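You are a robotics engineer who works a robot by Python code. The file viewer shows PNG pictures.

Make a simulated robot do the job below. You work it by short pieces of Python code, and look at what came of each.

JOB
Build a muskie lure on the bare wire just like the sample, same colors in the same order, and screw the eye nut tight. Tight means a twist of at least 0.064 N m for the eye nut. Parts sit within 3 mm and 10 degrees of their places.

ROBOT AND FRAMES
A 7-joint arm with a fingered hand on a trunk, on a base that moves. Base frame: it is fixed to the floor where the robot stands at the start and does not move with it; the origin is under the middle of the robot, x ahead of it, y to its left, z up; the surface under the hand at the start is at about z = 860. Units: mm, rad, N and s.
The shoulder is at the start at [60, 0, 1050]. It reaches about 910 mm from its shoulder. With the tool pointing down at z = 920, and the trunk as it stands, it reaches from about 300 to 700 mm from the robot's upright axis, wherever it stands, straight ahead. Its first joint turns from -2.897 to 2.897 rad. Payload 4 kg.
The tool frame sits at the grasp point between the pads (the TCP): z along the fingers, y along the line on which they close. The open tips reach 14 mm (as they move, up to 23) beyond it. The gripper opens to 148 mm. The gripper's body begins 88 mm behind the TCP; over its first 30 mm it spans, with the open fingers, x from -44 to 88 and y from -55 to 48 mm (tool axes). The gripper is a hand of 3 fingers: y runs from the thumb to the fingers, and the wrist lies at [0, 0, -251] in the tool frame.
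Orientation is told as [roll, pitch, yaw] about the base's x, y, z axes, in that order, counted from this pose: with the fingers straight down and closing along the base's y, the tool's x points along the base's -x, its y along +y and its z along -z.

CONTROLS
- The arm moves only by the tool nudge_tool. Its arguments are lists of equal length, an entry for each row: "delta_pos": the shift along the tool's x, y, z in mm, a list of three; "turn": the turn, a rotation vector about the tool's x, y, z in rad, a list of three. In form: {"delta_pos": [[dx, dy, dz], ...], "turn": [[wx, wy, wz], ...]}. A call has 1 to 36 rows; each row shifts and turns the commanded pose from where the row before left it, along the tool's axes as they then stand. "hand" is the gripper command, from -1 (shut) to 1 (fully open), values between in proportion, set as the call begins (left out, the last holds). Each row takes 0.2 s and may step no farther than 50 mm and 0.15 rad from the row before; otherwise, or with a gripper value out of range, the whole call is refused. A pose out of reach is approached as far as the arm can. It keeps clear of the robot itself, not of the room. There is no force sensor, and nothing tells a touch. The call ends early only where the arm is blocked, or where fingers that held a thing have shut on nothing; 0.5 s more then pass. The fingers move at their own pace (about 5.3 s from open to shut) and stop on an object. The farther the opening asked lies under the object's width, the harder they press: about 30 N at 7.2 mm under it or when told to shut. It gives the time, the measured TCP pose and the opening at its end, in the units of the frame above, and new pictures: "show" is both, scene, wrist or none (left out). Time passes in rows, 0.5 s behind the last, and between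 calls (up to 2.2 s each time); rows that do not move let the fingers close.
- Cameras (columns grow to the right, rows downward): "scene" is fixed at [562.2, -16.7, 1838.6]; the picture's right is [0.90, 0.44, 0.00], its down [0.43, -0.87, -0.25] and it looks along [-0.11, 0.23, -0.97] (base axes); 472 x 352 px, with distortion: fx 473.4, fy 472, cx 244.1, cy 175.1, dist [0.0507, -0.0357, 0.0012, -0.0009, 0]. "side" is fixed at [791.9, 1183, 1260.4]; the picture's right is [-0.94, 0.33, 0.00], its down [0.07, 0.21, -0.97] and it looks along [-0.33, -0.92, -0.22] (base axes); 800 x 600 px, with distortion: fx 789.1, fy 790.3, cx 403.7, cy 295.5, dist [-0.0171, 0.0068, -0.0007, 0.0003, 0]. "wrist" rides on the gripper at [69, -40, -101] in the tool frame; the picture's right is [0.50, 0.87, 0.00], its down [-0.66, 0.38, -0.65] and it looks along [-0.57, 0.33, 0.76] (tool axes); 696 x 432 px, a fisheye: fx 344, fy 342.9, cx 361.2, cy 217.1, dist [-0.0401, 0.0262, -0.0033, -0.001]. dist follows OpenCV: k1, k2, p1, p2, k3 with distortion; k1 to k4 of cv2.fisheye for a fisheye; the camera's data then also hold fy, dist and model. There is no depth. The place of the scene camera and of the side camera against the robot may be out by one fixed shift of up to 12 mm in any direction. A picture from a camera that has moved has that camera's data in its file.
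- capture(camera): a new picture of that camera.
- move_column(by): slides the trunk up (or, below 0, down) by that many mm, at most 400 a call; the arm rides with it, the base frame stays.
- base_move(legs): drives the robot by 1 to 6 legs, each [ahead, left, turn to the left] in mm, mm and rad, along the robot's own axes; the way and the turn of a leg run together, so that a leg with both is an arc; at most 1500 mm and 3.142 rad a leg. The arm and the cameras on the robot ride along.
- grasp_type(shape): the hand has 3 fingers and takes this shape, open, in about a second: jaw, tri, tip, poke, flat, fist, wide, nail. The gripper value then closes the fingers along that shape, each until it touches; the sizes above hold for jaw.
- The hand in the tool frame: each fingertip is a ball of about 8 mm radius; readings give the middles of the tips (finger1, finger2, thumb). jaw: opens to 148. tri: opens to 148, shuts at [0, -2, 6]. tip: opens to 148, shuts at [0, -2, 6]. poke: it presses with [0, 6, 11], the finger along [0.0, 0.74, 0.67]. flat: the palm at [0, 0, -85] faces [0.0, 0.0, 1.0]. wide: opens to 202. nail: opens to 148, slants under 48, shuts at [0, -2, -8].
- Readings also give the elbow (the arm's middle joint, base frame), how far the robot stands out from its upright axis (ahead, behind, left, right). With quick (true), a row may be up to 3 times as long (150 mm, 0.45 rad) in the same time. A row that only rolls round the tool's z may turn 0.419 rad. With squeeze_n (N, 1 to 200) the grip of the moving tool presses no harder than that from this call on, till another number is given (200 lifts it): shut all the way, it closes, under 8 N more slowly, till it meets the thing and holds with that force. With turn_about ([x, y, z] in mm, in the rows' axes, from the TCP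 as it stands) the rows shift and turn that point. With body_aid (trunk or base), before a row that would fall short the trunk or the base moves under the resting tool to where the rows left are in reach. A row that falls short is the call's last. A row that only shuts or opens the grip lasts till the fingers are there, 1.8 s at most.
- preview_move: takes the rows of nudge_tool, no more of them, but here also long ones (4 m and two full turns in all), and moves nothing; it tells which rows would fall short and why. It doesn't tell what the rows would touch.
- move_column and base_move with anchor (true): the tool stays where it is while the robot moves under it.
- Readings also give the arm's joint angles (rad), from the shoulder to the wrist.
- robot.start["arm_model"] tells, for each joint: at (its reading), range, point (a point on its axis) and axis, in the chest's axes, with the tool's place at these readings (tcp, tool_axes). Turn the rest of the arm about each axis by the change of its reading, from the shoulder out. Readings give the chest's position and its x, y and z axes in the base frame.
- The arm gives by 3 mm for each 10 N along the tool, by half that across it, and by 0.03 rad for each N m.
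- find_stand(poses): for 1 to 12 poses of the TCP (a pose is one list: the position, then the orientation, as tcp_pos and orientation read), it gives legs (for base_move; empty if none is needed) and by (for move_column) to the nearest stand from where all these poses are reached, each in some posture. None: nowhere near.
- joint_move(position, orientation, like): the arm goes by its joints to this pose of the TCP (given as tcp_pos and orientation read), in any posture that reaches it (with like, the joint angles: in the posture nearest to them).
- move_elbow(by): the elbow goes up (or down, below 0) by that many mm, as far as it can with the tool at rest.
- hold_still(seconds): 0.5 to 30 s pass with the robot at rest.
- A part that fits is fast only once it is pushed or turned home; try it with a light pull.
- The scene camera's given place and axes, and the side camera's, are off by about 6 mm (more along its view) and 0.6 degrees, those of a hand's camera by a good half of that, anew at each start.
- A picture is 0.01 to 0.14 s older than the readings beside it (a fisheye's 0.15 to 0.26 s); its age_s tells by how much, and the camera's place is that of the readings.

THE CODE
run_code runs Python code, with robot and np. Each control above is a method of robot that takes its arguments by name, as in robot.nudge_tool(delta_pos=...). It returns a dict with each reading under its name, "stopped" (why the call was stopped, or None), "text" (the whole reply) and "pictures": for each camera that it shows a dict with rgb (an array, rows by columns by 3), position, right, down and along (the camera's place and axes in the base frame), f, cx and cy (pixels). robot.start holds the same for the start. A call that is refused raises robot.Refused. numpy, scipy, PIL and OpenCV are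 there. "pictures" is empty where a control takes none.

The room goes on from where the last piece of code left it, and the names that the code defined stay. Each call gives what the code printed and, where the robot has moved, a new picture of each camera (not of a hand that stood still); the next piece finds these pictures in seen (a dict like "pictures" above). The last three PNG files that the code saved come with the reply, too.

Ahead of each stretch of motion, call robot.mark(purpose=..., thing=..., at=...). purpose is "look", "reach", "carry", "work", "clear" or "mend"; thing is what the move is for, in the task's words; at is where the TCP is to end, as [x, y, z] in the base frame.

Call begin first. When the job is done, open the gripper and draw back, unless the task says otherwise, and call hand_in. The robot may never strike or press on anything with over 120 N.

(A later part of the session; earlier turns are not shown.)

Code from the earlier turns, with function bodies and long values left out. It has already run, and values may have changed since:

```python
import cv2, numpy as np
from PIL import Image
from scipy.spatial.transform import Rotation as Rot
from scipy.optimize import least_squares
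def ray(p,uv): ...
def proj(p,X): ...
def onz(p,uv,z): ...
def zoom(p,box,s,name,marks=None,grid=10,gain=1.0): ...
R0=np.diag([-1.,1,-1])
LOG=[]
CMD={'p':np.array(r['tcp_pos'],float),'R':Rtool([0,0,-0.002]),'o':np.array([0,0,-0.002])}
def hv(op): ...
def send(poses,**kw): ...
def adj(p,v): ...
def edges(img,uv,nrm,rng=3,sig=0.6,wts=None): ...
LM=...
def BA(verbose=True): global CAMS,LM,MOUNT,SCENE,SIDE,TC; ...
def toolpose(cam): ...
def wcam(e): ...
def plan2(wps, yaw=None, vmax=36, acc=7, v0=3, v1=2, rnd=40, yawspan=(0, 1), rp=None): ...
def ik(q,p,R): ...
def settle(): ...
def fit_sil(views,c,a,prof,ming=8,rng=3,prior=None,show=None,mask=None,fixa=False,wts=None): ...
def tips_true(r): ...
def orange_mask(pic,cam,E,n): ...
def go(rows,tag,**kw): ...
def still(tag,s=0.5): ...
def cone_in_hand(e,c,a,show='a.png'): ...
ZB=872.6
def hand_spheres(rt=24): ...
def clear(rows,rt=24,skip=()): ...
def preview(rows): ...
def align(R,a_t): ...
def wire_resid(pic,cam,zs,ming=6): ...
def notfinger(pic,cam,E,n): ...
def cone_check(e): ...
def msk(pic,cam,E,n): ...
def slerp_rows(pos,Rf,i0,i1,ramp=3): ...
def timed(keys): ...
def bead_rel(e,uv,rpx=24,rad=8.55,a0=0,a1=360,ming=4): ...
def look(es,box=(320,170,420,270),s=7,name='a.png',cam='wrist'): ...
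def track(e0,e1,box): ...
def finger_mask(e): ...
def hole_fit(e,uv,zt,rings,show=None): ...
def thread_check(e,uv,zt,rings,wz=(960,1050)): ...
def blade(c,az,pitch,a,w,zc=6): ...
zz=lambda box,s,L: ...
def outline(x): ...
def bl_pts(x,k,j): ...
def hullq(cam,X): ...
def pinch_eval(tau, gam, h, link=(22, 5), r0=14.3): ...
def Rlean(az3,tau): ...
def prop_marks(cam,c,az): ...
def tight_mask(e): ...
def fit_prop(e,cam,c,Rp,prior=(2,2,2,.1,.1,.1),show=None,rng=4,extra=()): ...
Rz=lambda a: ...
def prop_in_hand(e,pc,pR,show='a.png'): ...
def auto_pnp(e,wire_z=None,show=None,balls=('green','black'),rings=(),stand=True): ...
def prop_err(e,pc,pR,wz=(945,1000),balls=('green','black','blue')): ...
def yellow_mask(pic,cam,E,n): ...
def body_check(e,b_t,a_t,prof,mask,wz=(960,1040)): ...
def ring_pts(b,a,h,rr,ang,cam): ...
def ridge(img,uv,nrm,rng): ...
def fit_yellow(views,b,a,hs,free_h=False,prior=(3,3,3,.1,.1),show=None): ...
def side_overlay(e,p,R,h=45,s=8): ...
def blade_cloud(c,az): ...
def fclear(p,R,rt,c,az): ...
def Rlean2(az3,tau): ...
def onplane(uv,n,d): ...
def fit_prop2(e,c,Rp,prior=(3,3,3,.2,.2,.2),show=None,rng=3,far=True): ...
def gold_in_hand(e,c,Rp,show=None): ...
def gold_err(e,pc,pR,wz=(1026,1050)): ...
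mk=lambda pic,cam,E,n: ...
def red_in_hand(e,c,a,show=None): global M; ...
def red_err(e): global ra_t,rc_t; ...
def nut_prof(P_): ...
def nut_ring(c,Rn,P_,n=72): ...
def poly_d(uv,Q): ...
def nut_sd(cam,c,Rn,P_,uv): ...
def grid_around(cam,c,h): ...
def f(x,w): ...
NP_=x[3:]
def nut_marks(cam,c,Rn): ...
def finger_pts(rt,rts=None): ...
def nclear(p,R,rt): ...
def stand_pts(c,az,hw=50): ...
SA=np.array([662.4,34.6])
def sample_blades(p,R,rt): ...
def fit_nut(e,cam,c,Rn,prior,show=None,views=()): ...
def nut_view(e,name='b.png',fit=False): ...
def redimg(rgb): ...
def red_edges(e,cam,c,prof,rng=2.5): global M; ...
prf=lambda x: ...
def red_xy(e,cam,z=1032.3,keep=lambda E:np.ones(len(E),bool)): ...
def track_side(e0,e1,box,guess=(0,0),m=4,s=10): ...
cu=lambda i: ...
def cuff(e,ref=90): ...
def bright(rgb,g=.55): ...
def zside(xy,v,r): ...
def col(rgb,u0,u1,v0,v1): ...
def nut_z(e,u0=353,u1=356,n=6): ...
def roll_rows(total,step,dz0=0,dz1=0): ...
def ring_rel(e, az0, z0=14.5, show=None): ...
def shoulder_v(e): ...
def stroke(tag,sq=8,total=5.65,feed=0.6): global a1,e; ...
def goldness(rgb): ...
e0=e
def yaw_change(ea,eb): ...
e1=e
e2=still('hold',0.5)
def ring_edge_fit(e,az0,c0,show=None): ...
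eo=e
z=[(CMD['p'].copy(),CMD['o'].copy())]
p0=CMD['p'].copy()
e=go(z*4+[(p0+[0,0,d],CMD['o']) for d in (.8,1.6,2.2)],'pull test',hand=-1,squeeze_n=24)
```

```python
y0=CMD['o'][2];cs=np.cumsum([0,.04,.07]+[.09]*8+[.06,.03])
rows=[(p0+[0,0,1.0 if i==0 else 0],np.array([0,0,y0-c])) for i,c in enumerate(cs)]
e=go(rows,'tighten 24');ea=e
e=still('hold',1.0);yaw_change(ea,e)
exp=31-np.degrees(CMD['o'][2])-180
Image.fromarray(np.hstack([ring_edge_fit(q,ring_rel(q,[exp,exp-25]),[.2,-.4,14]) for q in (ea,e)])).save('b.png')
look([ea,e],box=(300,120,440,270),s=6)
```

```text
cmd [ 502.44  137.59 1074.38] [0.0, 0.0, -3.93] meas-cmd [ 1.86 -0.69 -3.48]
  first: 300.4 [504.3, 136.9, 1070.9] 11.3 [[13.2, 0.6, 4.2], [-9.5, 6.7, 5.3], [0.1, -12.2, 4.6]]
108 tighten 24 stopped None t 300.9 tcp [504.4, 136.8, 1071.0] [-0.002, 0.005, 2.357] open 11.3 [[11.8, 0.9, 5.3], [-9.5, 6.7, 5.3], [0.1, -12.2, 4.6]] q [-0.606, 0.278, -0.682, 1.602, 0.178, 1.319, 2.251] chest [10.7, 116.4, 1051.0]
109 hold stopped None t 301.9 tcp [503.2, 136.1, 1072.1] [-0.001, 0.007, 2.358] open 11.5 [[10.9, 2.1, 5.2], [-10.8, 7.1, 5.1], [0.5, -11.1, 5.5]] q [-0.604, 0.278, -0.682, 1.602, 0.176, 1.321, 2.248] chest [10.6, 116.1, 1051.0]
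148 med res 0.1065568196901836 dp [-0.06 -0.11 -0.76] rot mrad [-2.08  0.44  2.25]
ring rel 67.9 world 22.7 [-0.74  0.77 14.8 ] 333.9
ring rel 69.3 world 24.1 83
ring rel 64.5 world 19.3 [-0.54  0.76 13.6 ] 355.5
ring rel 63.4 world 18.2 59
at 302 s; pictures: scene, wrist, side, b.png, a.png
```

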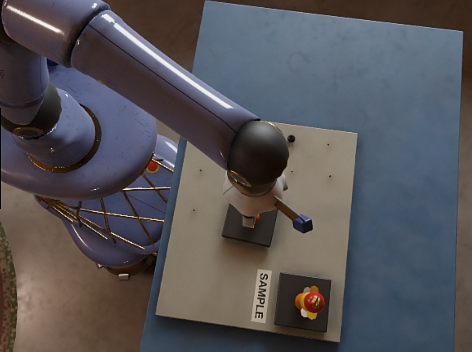

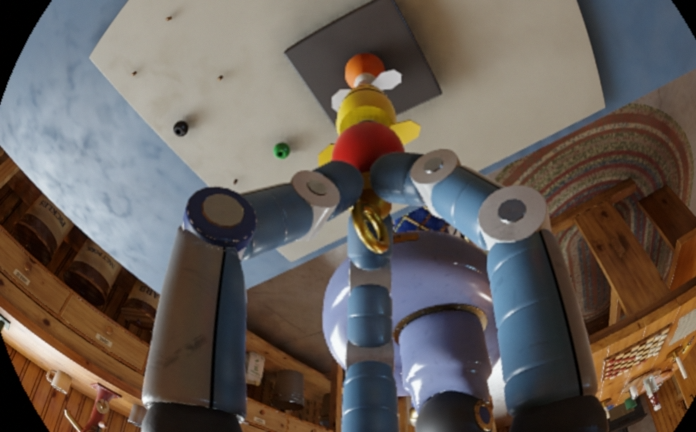

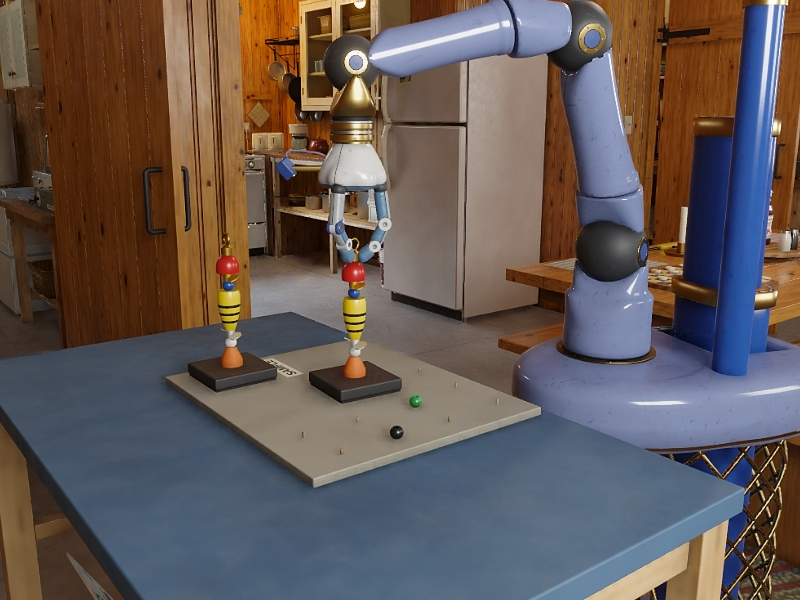

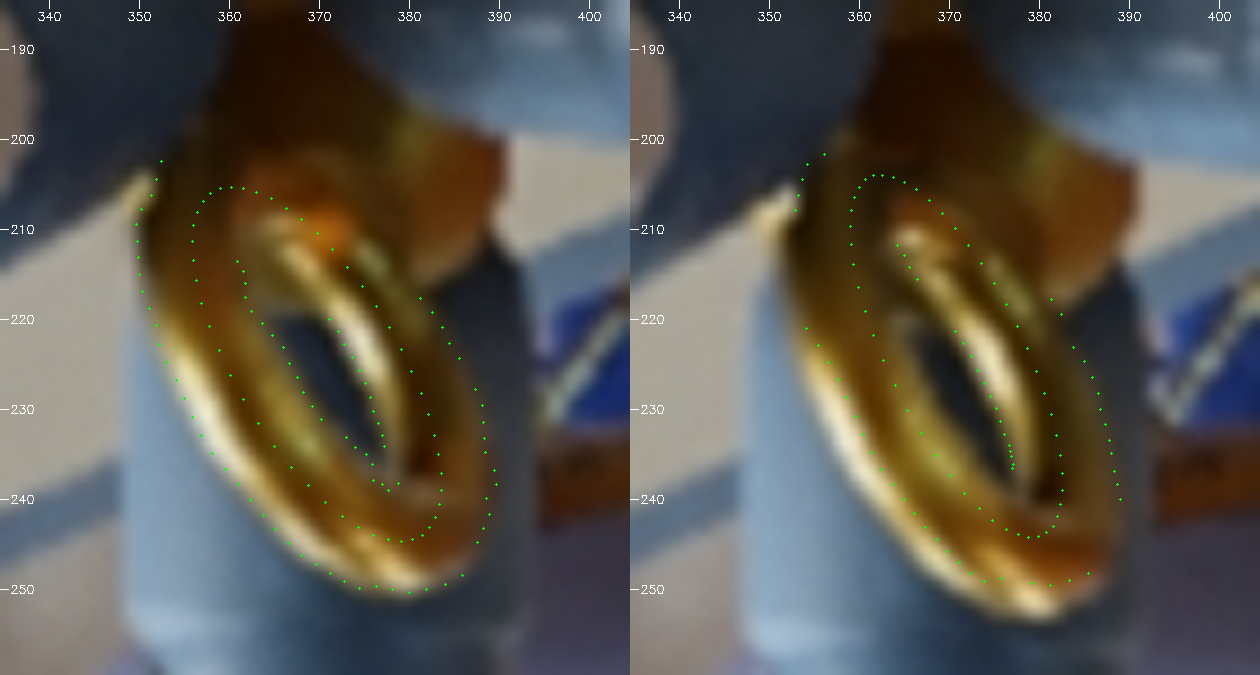

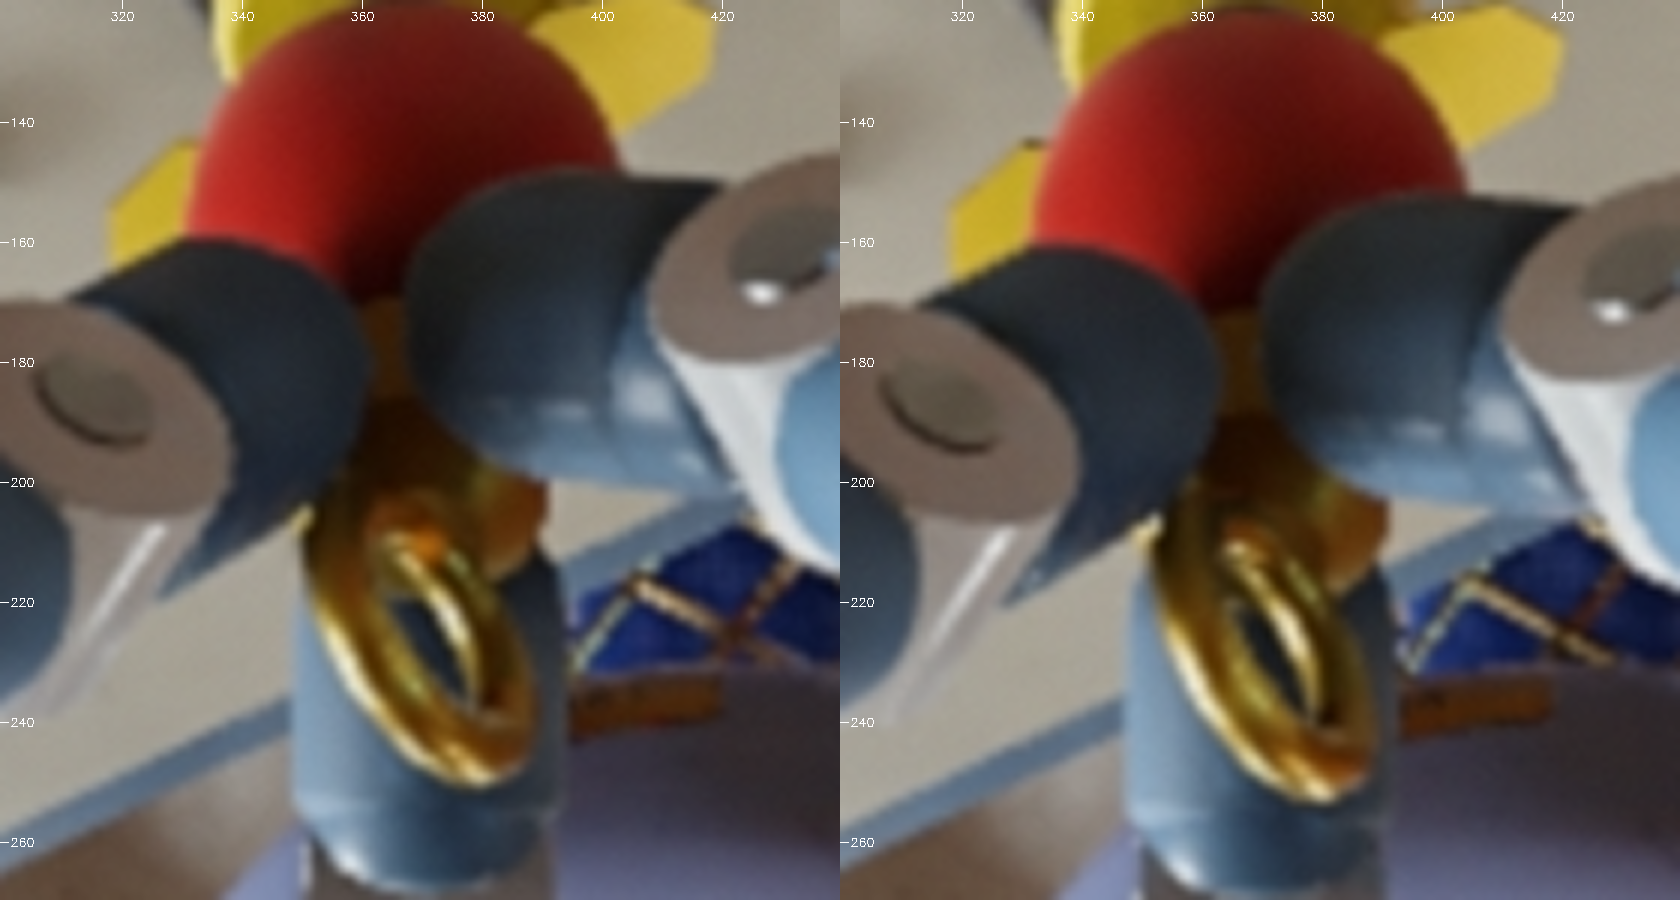

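```python
print(CMD)
robot.mark(purpose='clear',thing='eye nut',at=[float(CMD['p'][0]),float(CMD['p'][1]),float(CMD['p'][2])+100])
ep=e
e=go([(CMD['p'],CMD['o'])],'release',hand=hv(40))
try:
    print(yaw_change(ep,e))
except Exception as ex:
    print('err',ex)
import inspect
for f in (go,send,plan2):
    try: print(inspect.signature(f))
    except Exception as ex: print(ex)
```

```text
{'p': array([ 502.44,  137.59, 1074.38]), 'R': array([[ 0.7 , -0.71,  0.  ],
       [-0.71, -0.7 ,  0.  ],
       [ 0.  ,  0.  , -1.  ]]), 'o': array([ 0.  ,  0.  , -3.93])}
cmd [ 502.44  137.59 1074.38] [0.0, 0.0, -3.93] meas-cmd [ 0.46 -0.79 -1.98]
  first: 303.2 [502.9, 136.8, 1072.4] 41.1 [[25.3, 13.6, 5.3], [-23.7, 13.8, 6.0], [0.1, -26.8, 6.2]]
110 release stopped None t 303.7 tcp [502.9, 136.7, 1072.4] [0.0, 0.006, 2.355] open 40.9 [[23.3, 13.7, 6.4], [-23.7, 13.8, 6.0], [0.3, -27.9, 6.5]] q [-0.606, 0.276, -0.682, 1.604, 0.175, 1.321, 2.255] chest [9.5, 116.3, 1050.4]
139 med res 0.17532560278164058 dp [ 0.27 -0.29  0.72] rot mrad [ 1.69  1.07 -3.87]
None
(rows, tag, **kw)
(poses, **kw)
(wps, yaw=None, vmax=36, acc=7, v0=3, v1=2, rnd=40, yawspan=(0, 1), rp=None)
at 304 s; pictures: scene, wrist, side
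```

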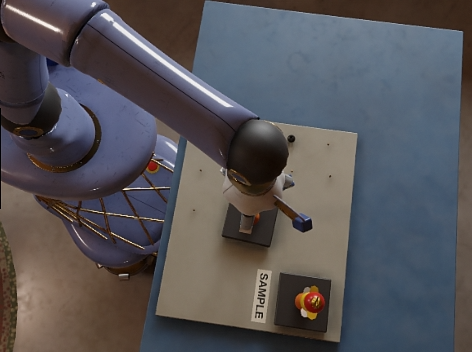

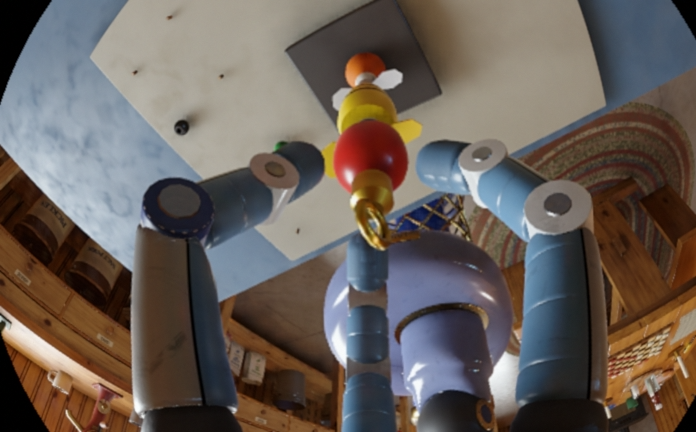

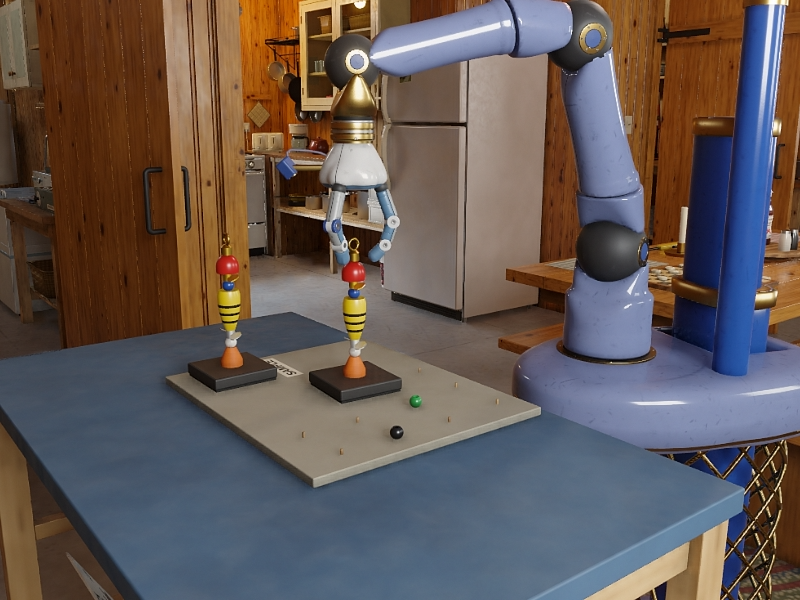

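```python
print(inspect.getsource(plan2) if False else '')
p0=CMD['p'].copy(); o0=CMD['o'].copy()
end=p0+np.array([-35,15,120.])
robot.mark(purpose='clear',thing='eye nut',at=[float(x) for x in end])
offs=[[0,0,5],[0,0,16],[0,0,33],[0,0,54],[-5,2,76],[-14,6,95],[-24,10,109],[-32,14,117],[-35,15,120]]
rows=[(p0+np.array(d,float),o0) for d in offs]
try:
    print(preview(rows))
except Exception as ex: print('err',ex)
```

```text
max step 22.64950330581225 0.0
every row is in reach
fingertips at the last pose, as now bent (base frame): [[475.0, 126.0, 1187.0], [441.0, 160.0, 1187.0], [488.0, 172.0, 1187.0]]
at 304 s; pictures: scene, wrist, side
```

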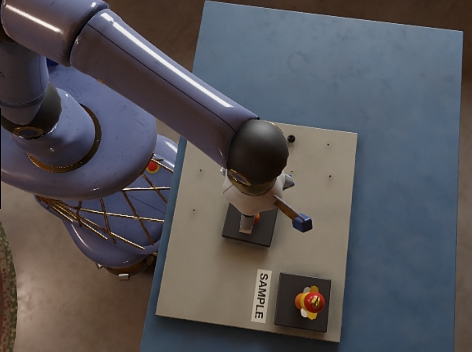

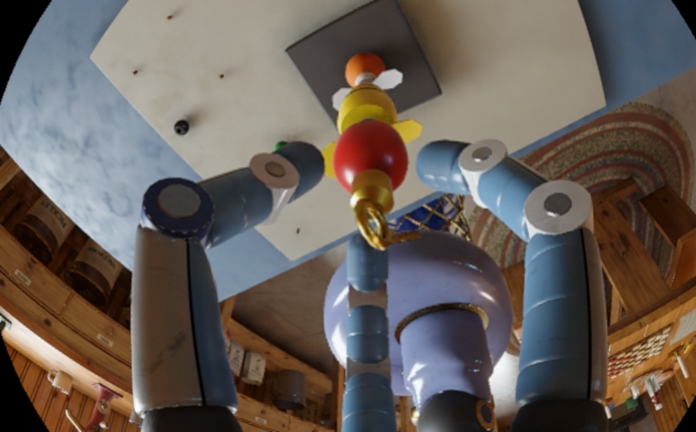

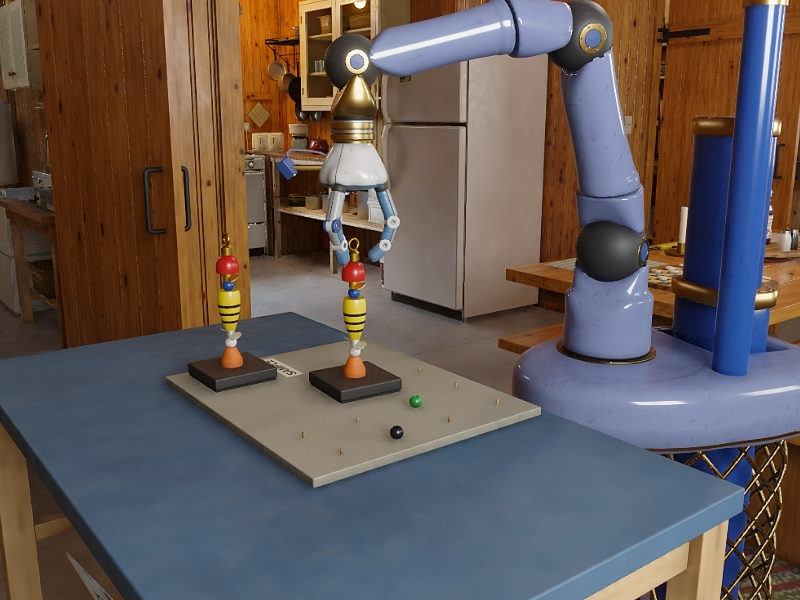

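```python
e=go(rows,'retreat',hand=1.0)
s=robot.capture(camera='side')['pictures']['side']
from PIL import Image
im=Image.fromarray(np.asarray(s['rgb']).astype('uint8')).crop((170,215,450,445)).resize((1120,920),Image.LANCZOS); im.save('final_side.png')
```

```text
cmd [ 467.44  152.59 1194.38] [0.0, 0.0, -3.93] meas-cmd [ 1.26  0.81 -3.58]
  first: 305.9 [468.7, 153.4, 1190.8] 147.3 [[70.9, 40.8, 6.3], [-70.5, 40.8, 5.6], [-0.5, -81.9, 6.0]]
111 retreat stopped None t 306.4 tcp [469.0, 153.4, 1190.5] [-0.001, 0.005, 2.356] open 147.3 [[70.9, 40.8, 6.3], [-70.5, 40.8, 5.6], [-0.5, -81.9, 6.0]] q [-0.658, 0.157, -0.668, 1.363, 0.094, 1.651, 2.361] chest [9.5, 116.3, 1050.4]
at 306 s; pictures: scene, wrist, side, final_side.png
```

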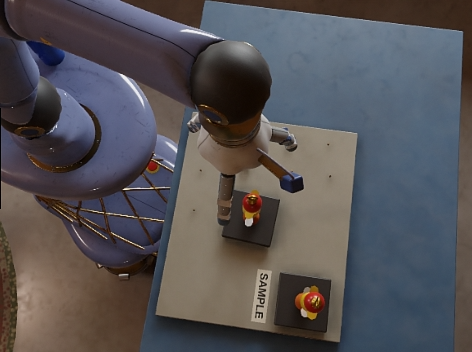

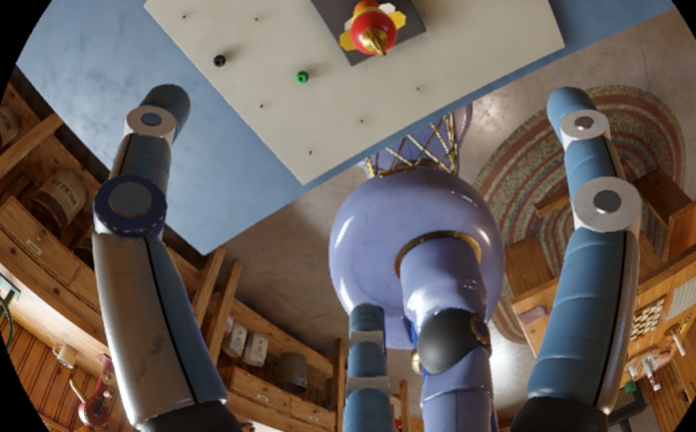

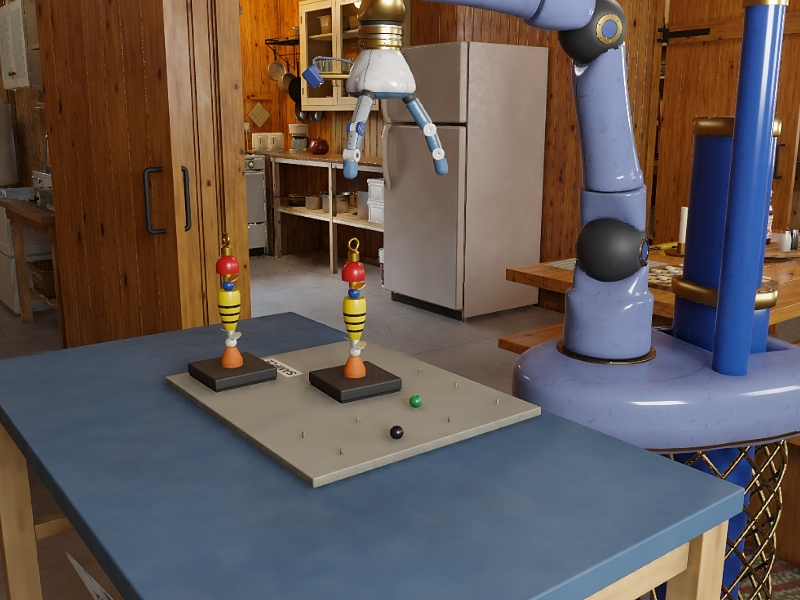

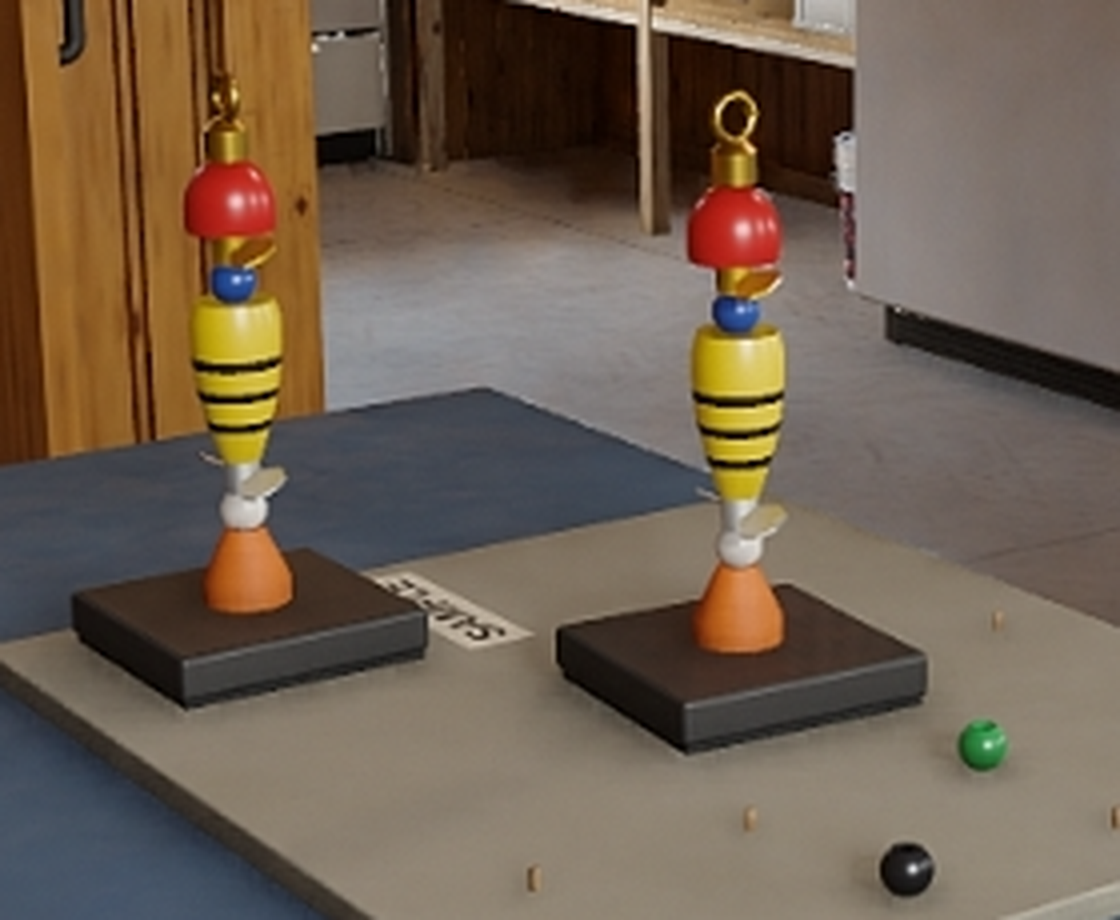

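```python
import cv2
a=np.asarray(robot.start['pictures']['scene']['rgb']).astype('uint8')
b=np.asarray(robot.capture(camera='scene')['pictures']['scene']['rgb']).astype('uint8')
def edge(img,xs,y0,y1):
    g=cv2.cvtColor(img,cv2.COLOR_RGB2GRAY).astype(float); pts=[]
    for x in xs:
        c=g[y0:y1,x]; d=np.diff(c); k=int(np.argmax(d)); lo=max(k-1,0); w=np.clip(d[lo:k+2],0,None)
        pts.append((x,y0+0.5+(np.arange(lo,lo+len(w))*w).sum()/w.sum()))
    pts=np.array(pts); m=np.polyfit(pts[:,0],pts[:,1],1)
    return np.degrees(np.arctan(m[0])), np.polyval(m,np.mean(xs))
print('stand',edge(a,range(226,266),232,254),edge(b,range(226,266),232,254))
print('sample',edge(a,range(280,322),321,338),edge(b,range(280,322),321,338))
box=(200,170,350,345)
W=Image.new('RGB',(1200,700))
for i,x in enumerate((a,b)):
    W.paste(Image.fromarray(x).crop(box).resize((600,700),Image.LANCZOS),(600*i,0))
W.save('cmp.png')
```

```text
stand (np.float64(8.239908071349246), np.float64(241.06004286140475)) (np.float64(12.767093086323513), np.float64(241.7753228071034))
sample (np.float64(8.801011275383441), np.float64(328.7757693752519)) (np.float64(8.981053155990054), np.float64(328.68197965228245))
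at 306 s; pictures: cmp.png
```

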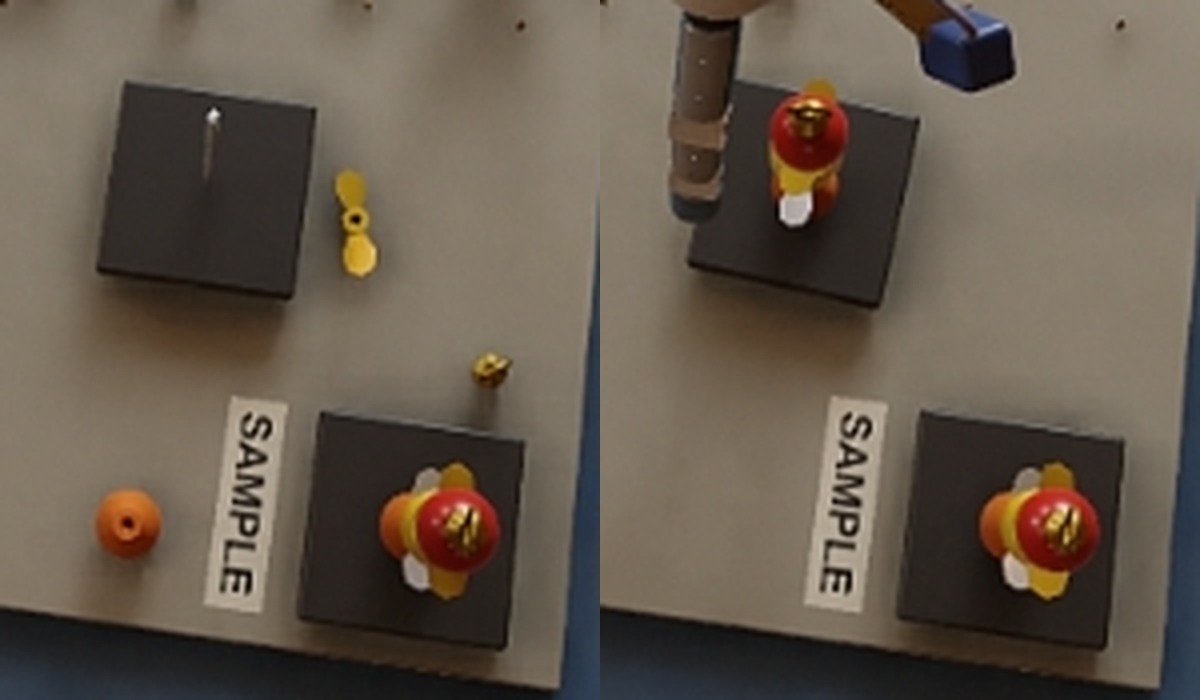

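Request:
hand_in()

```text
Handed in.
```

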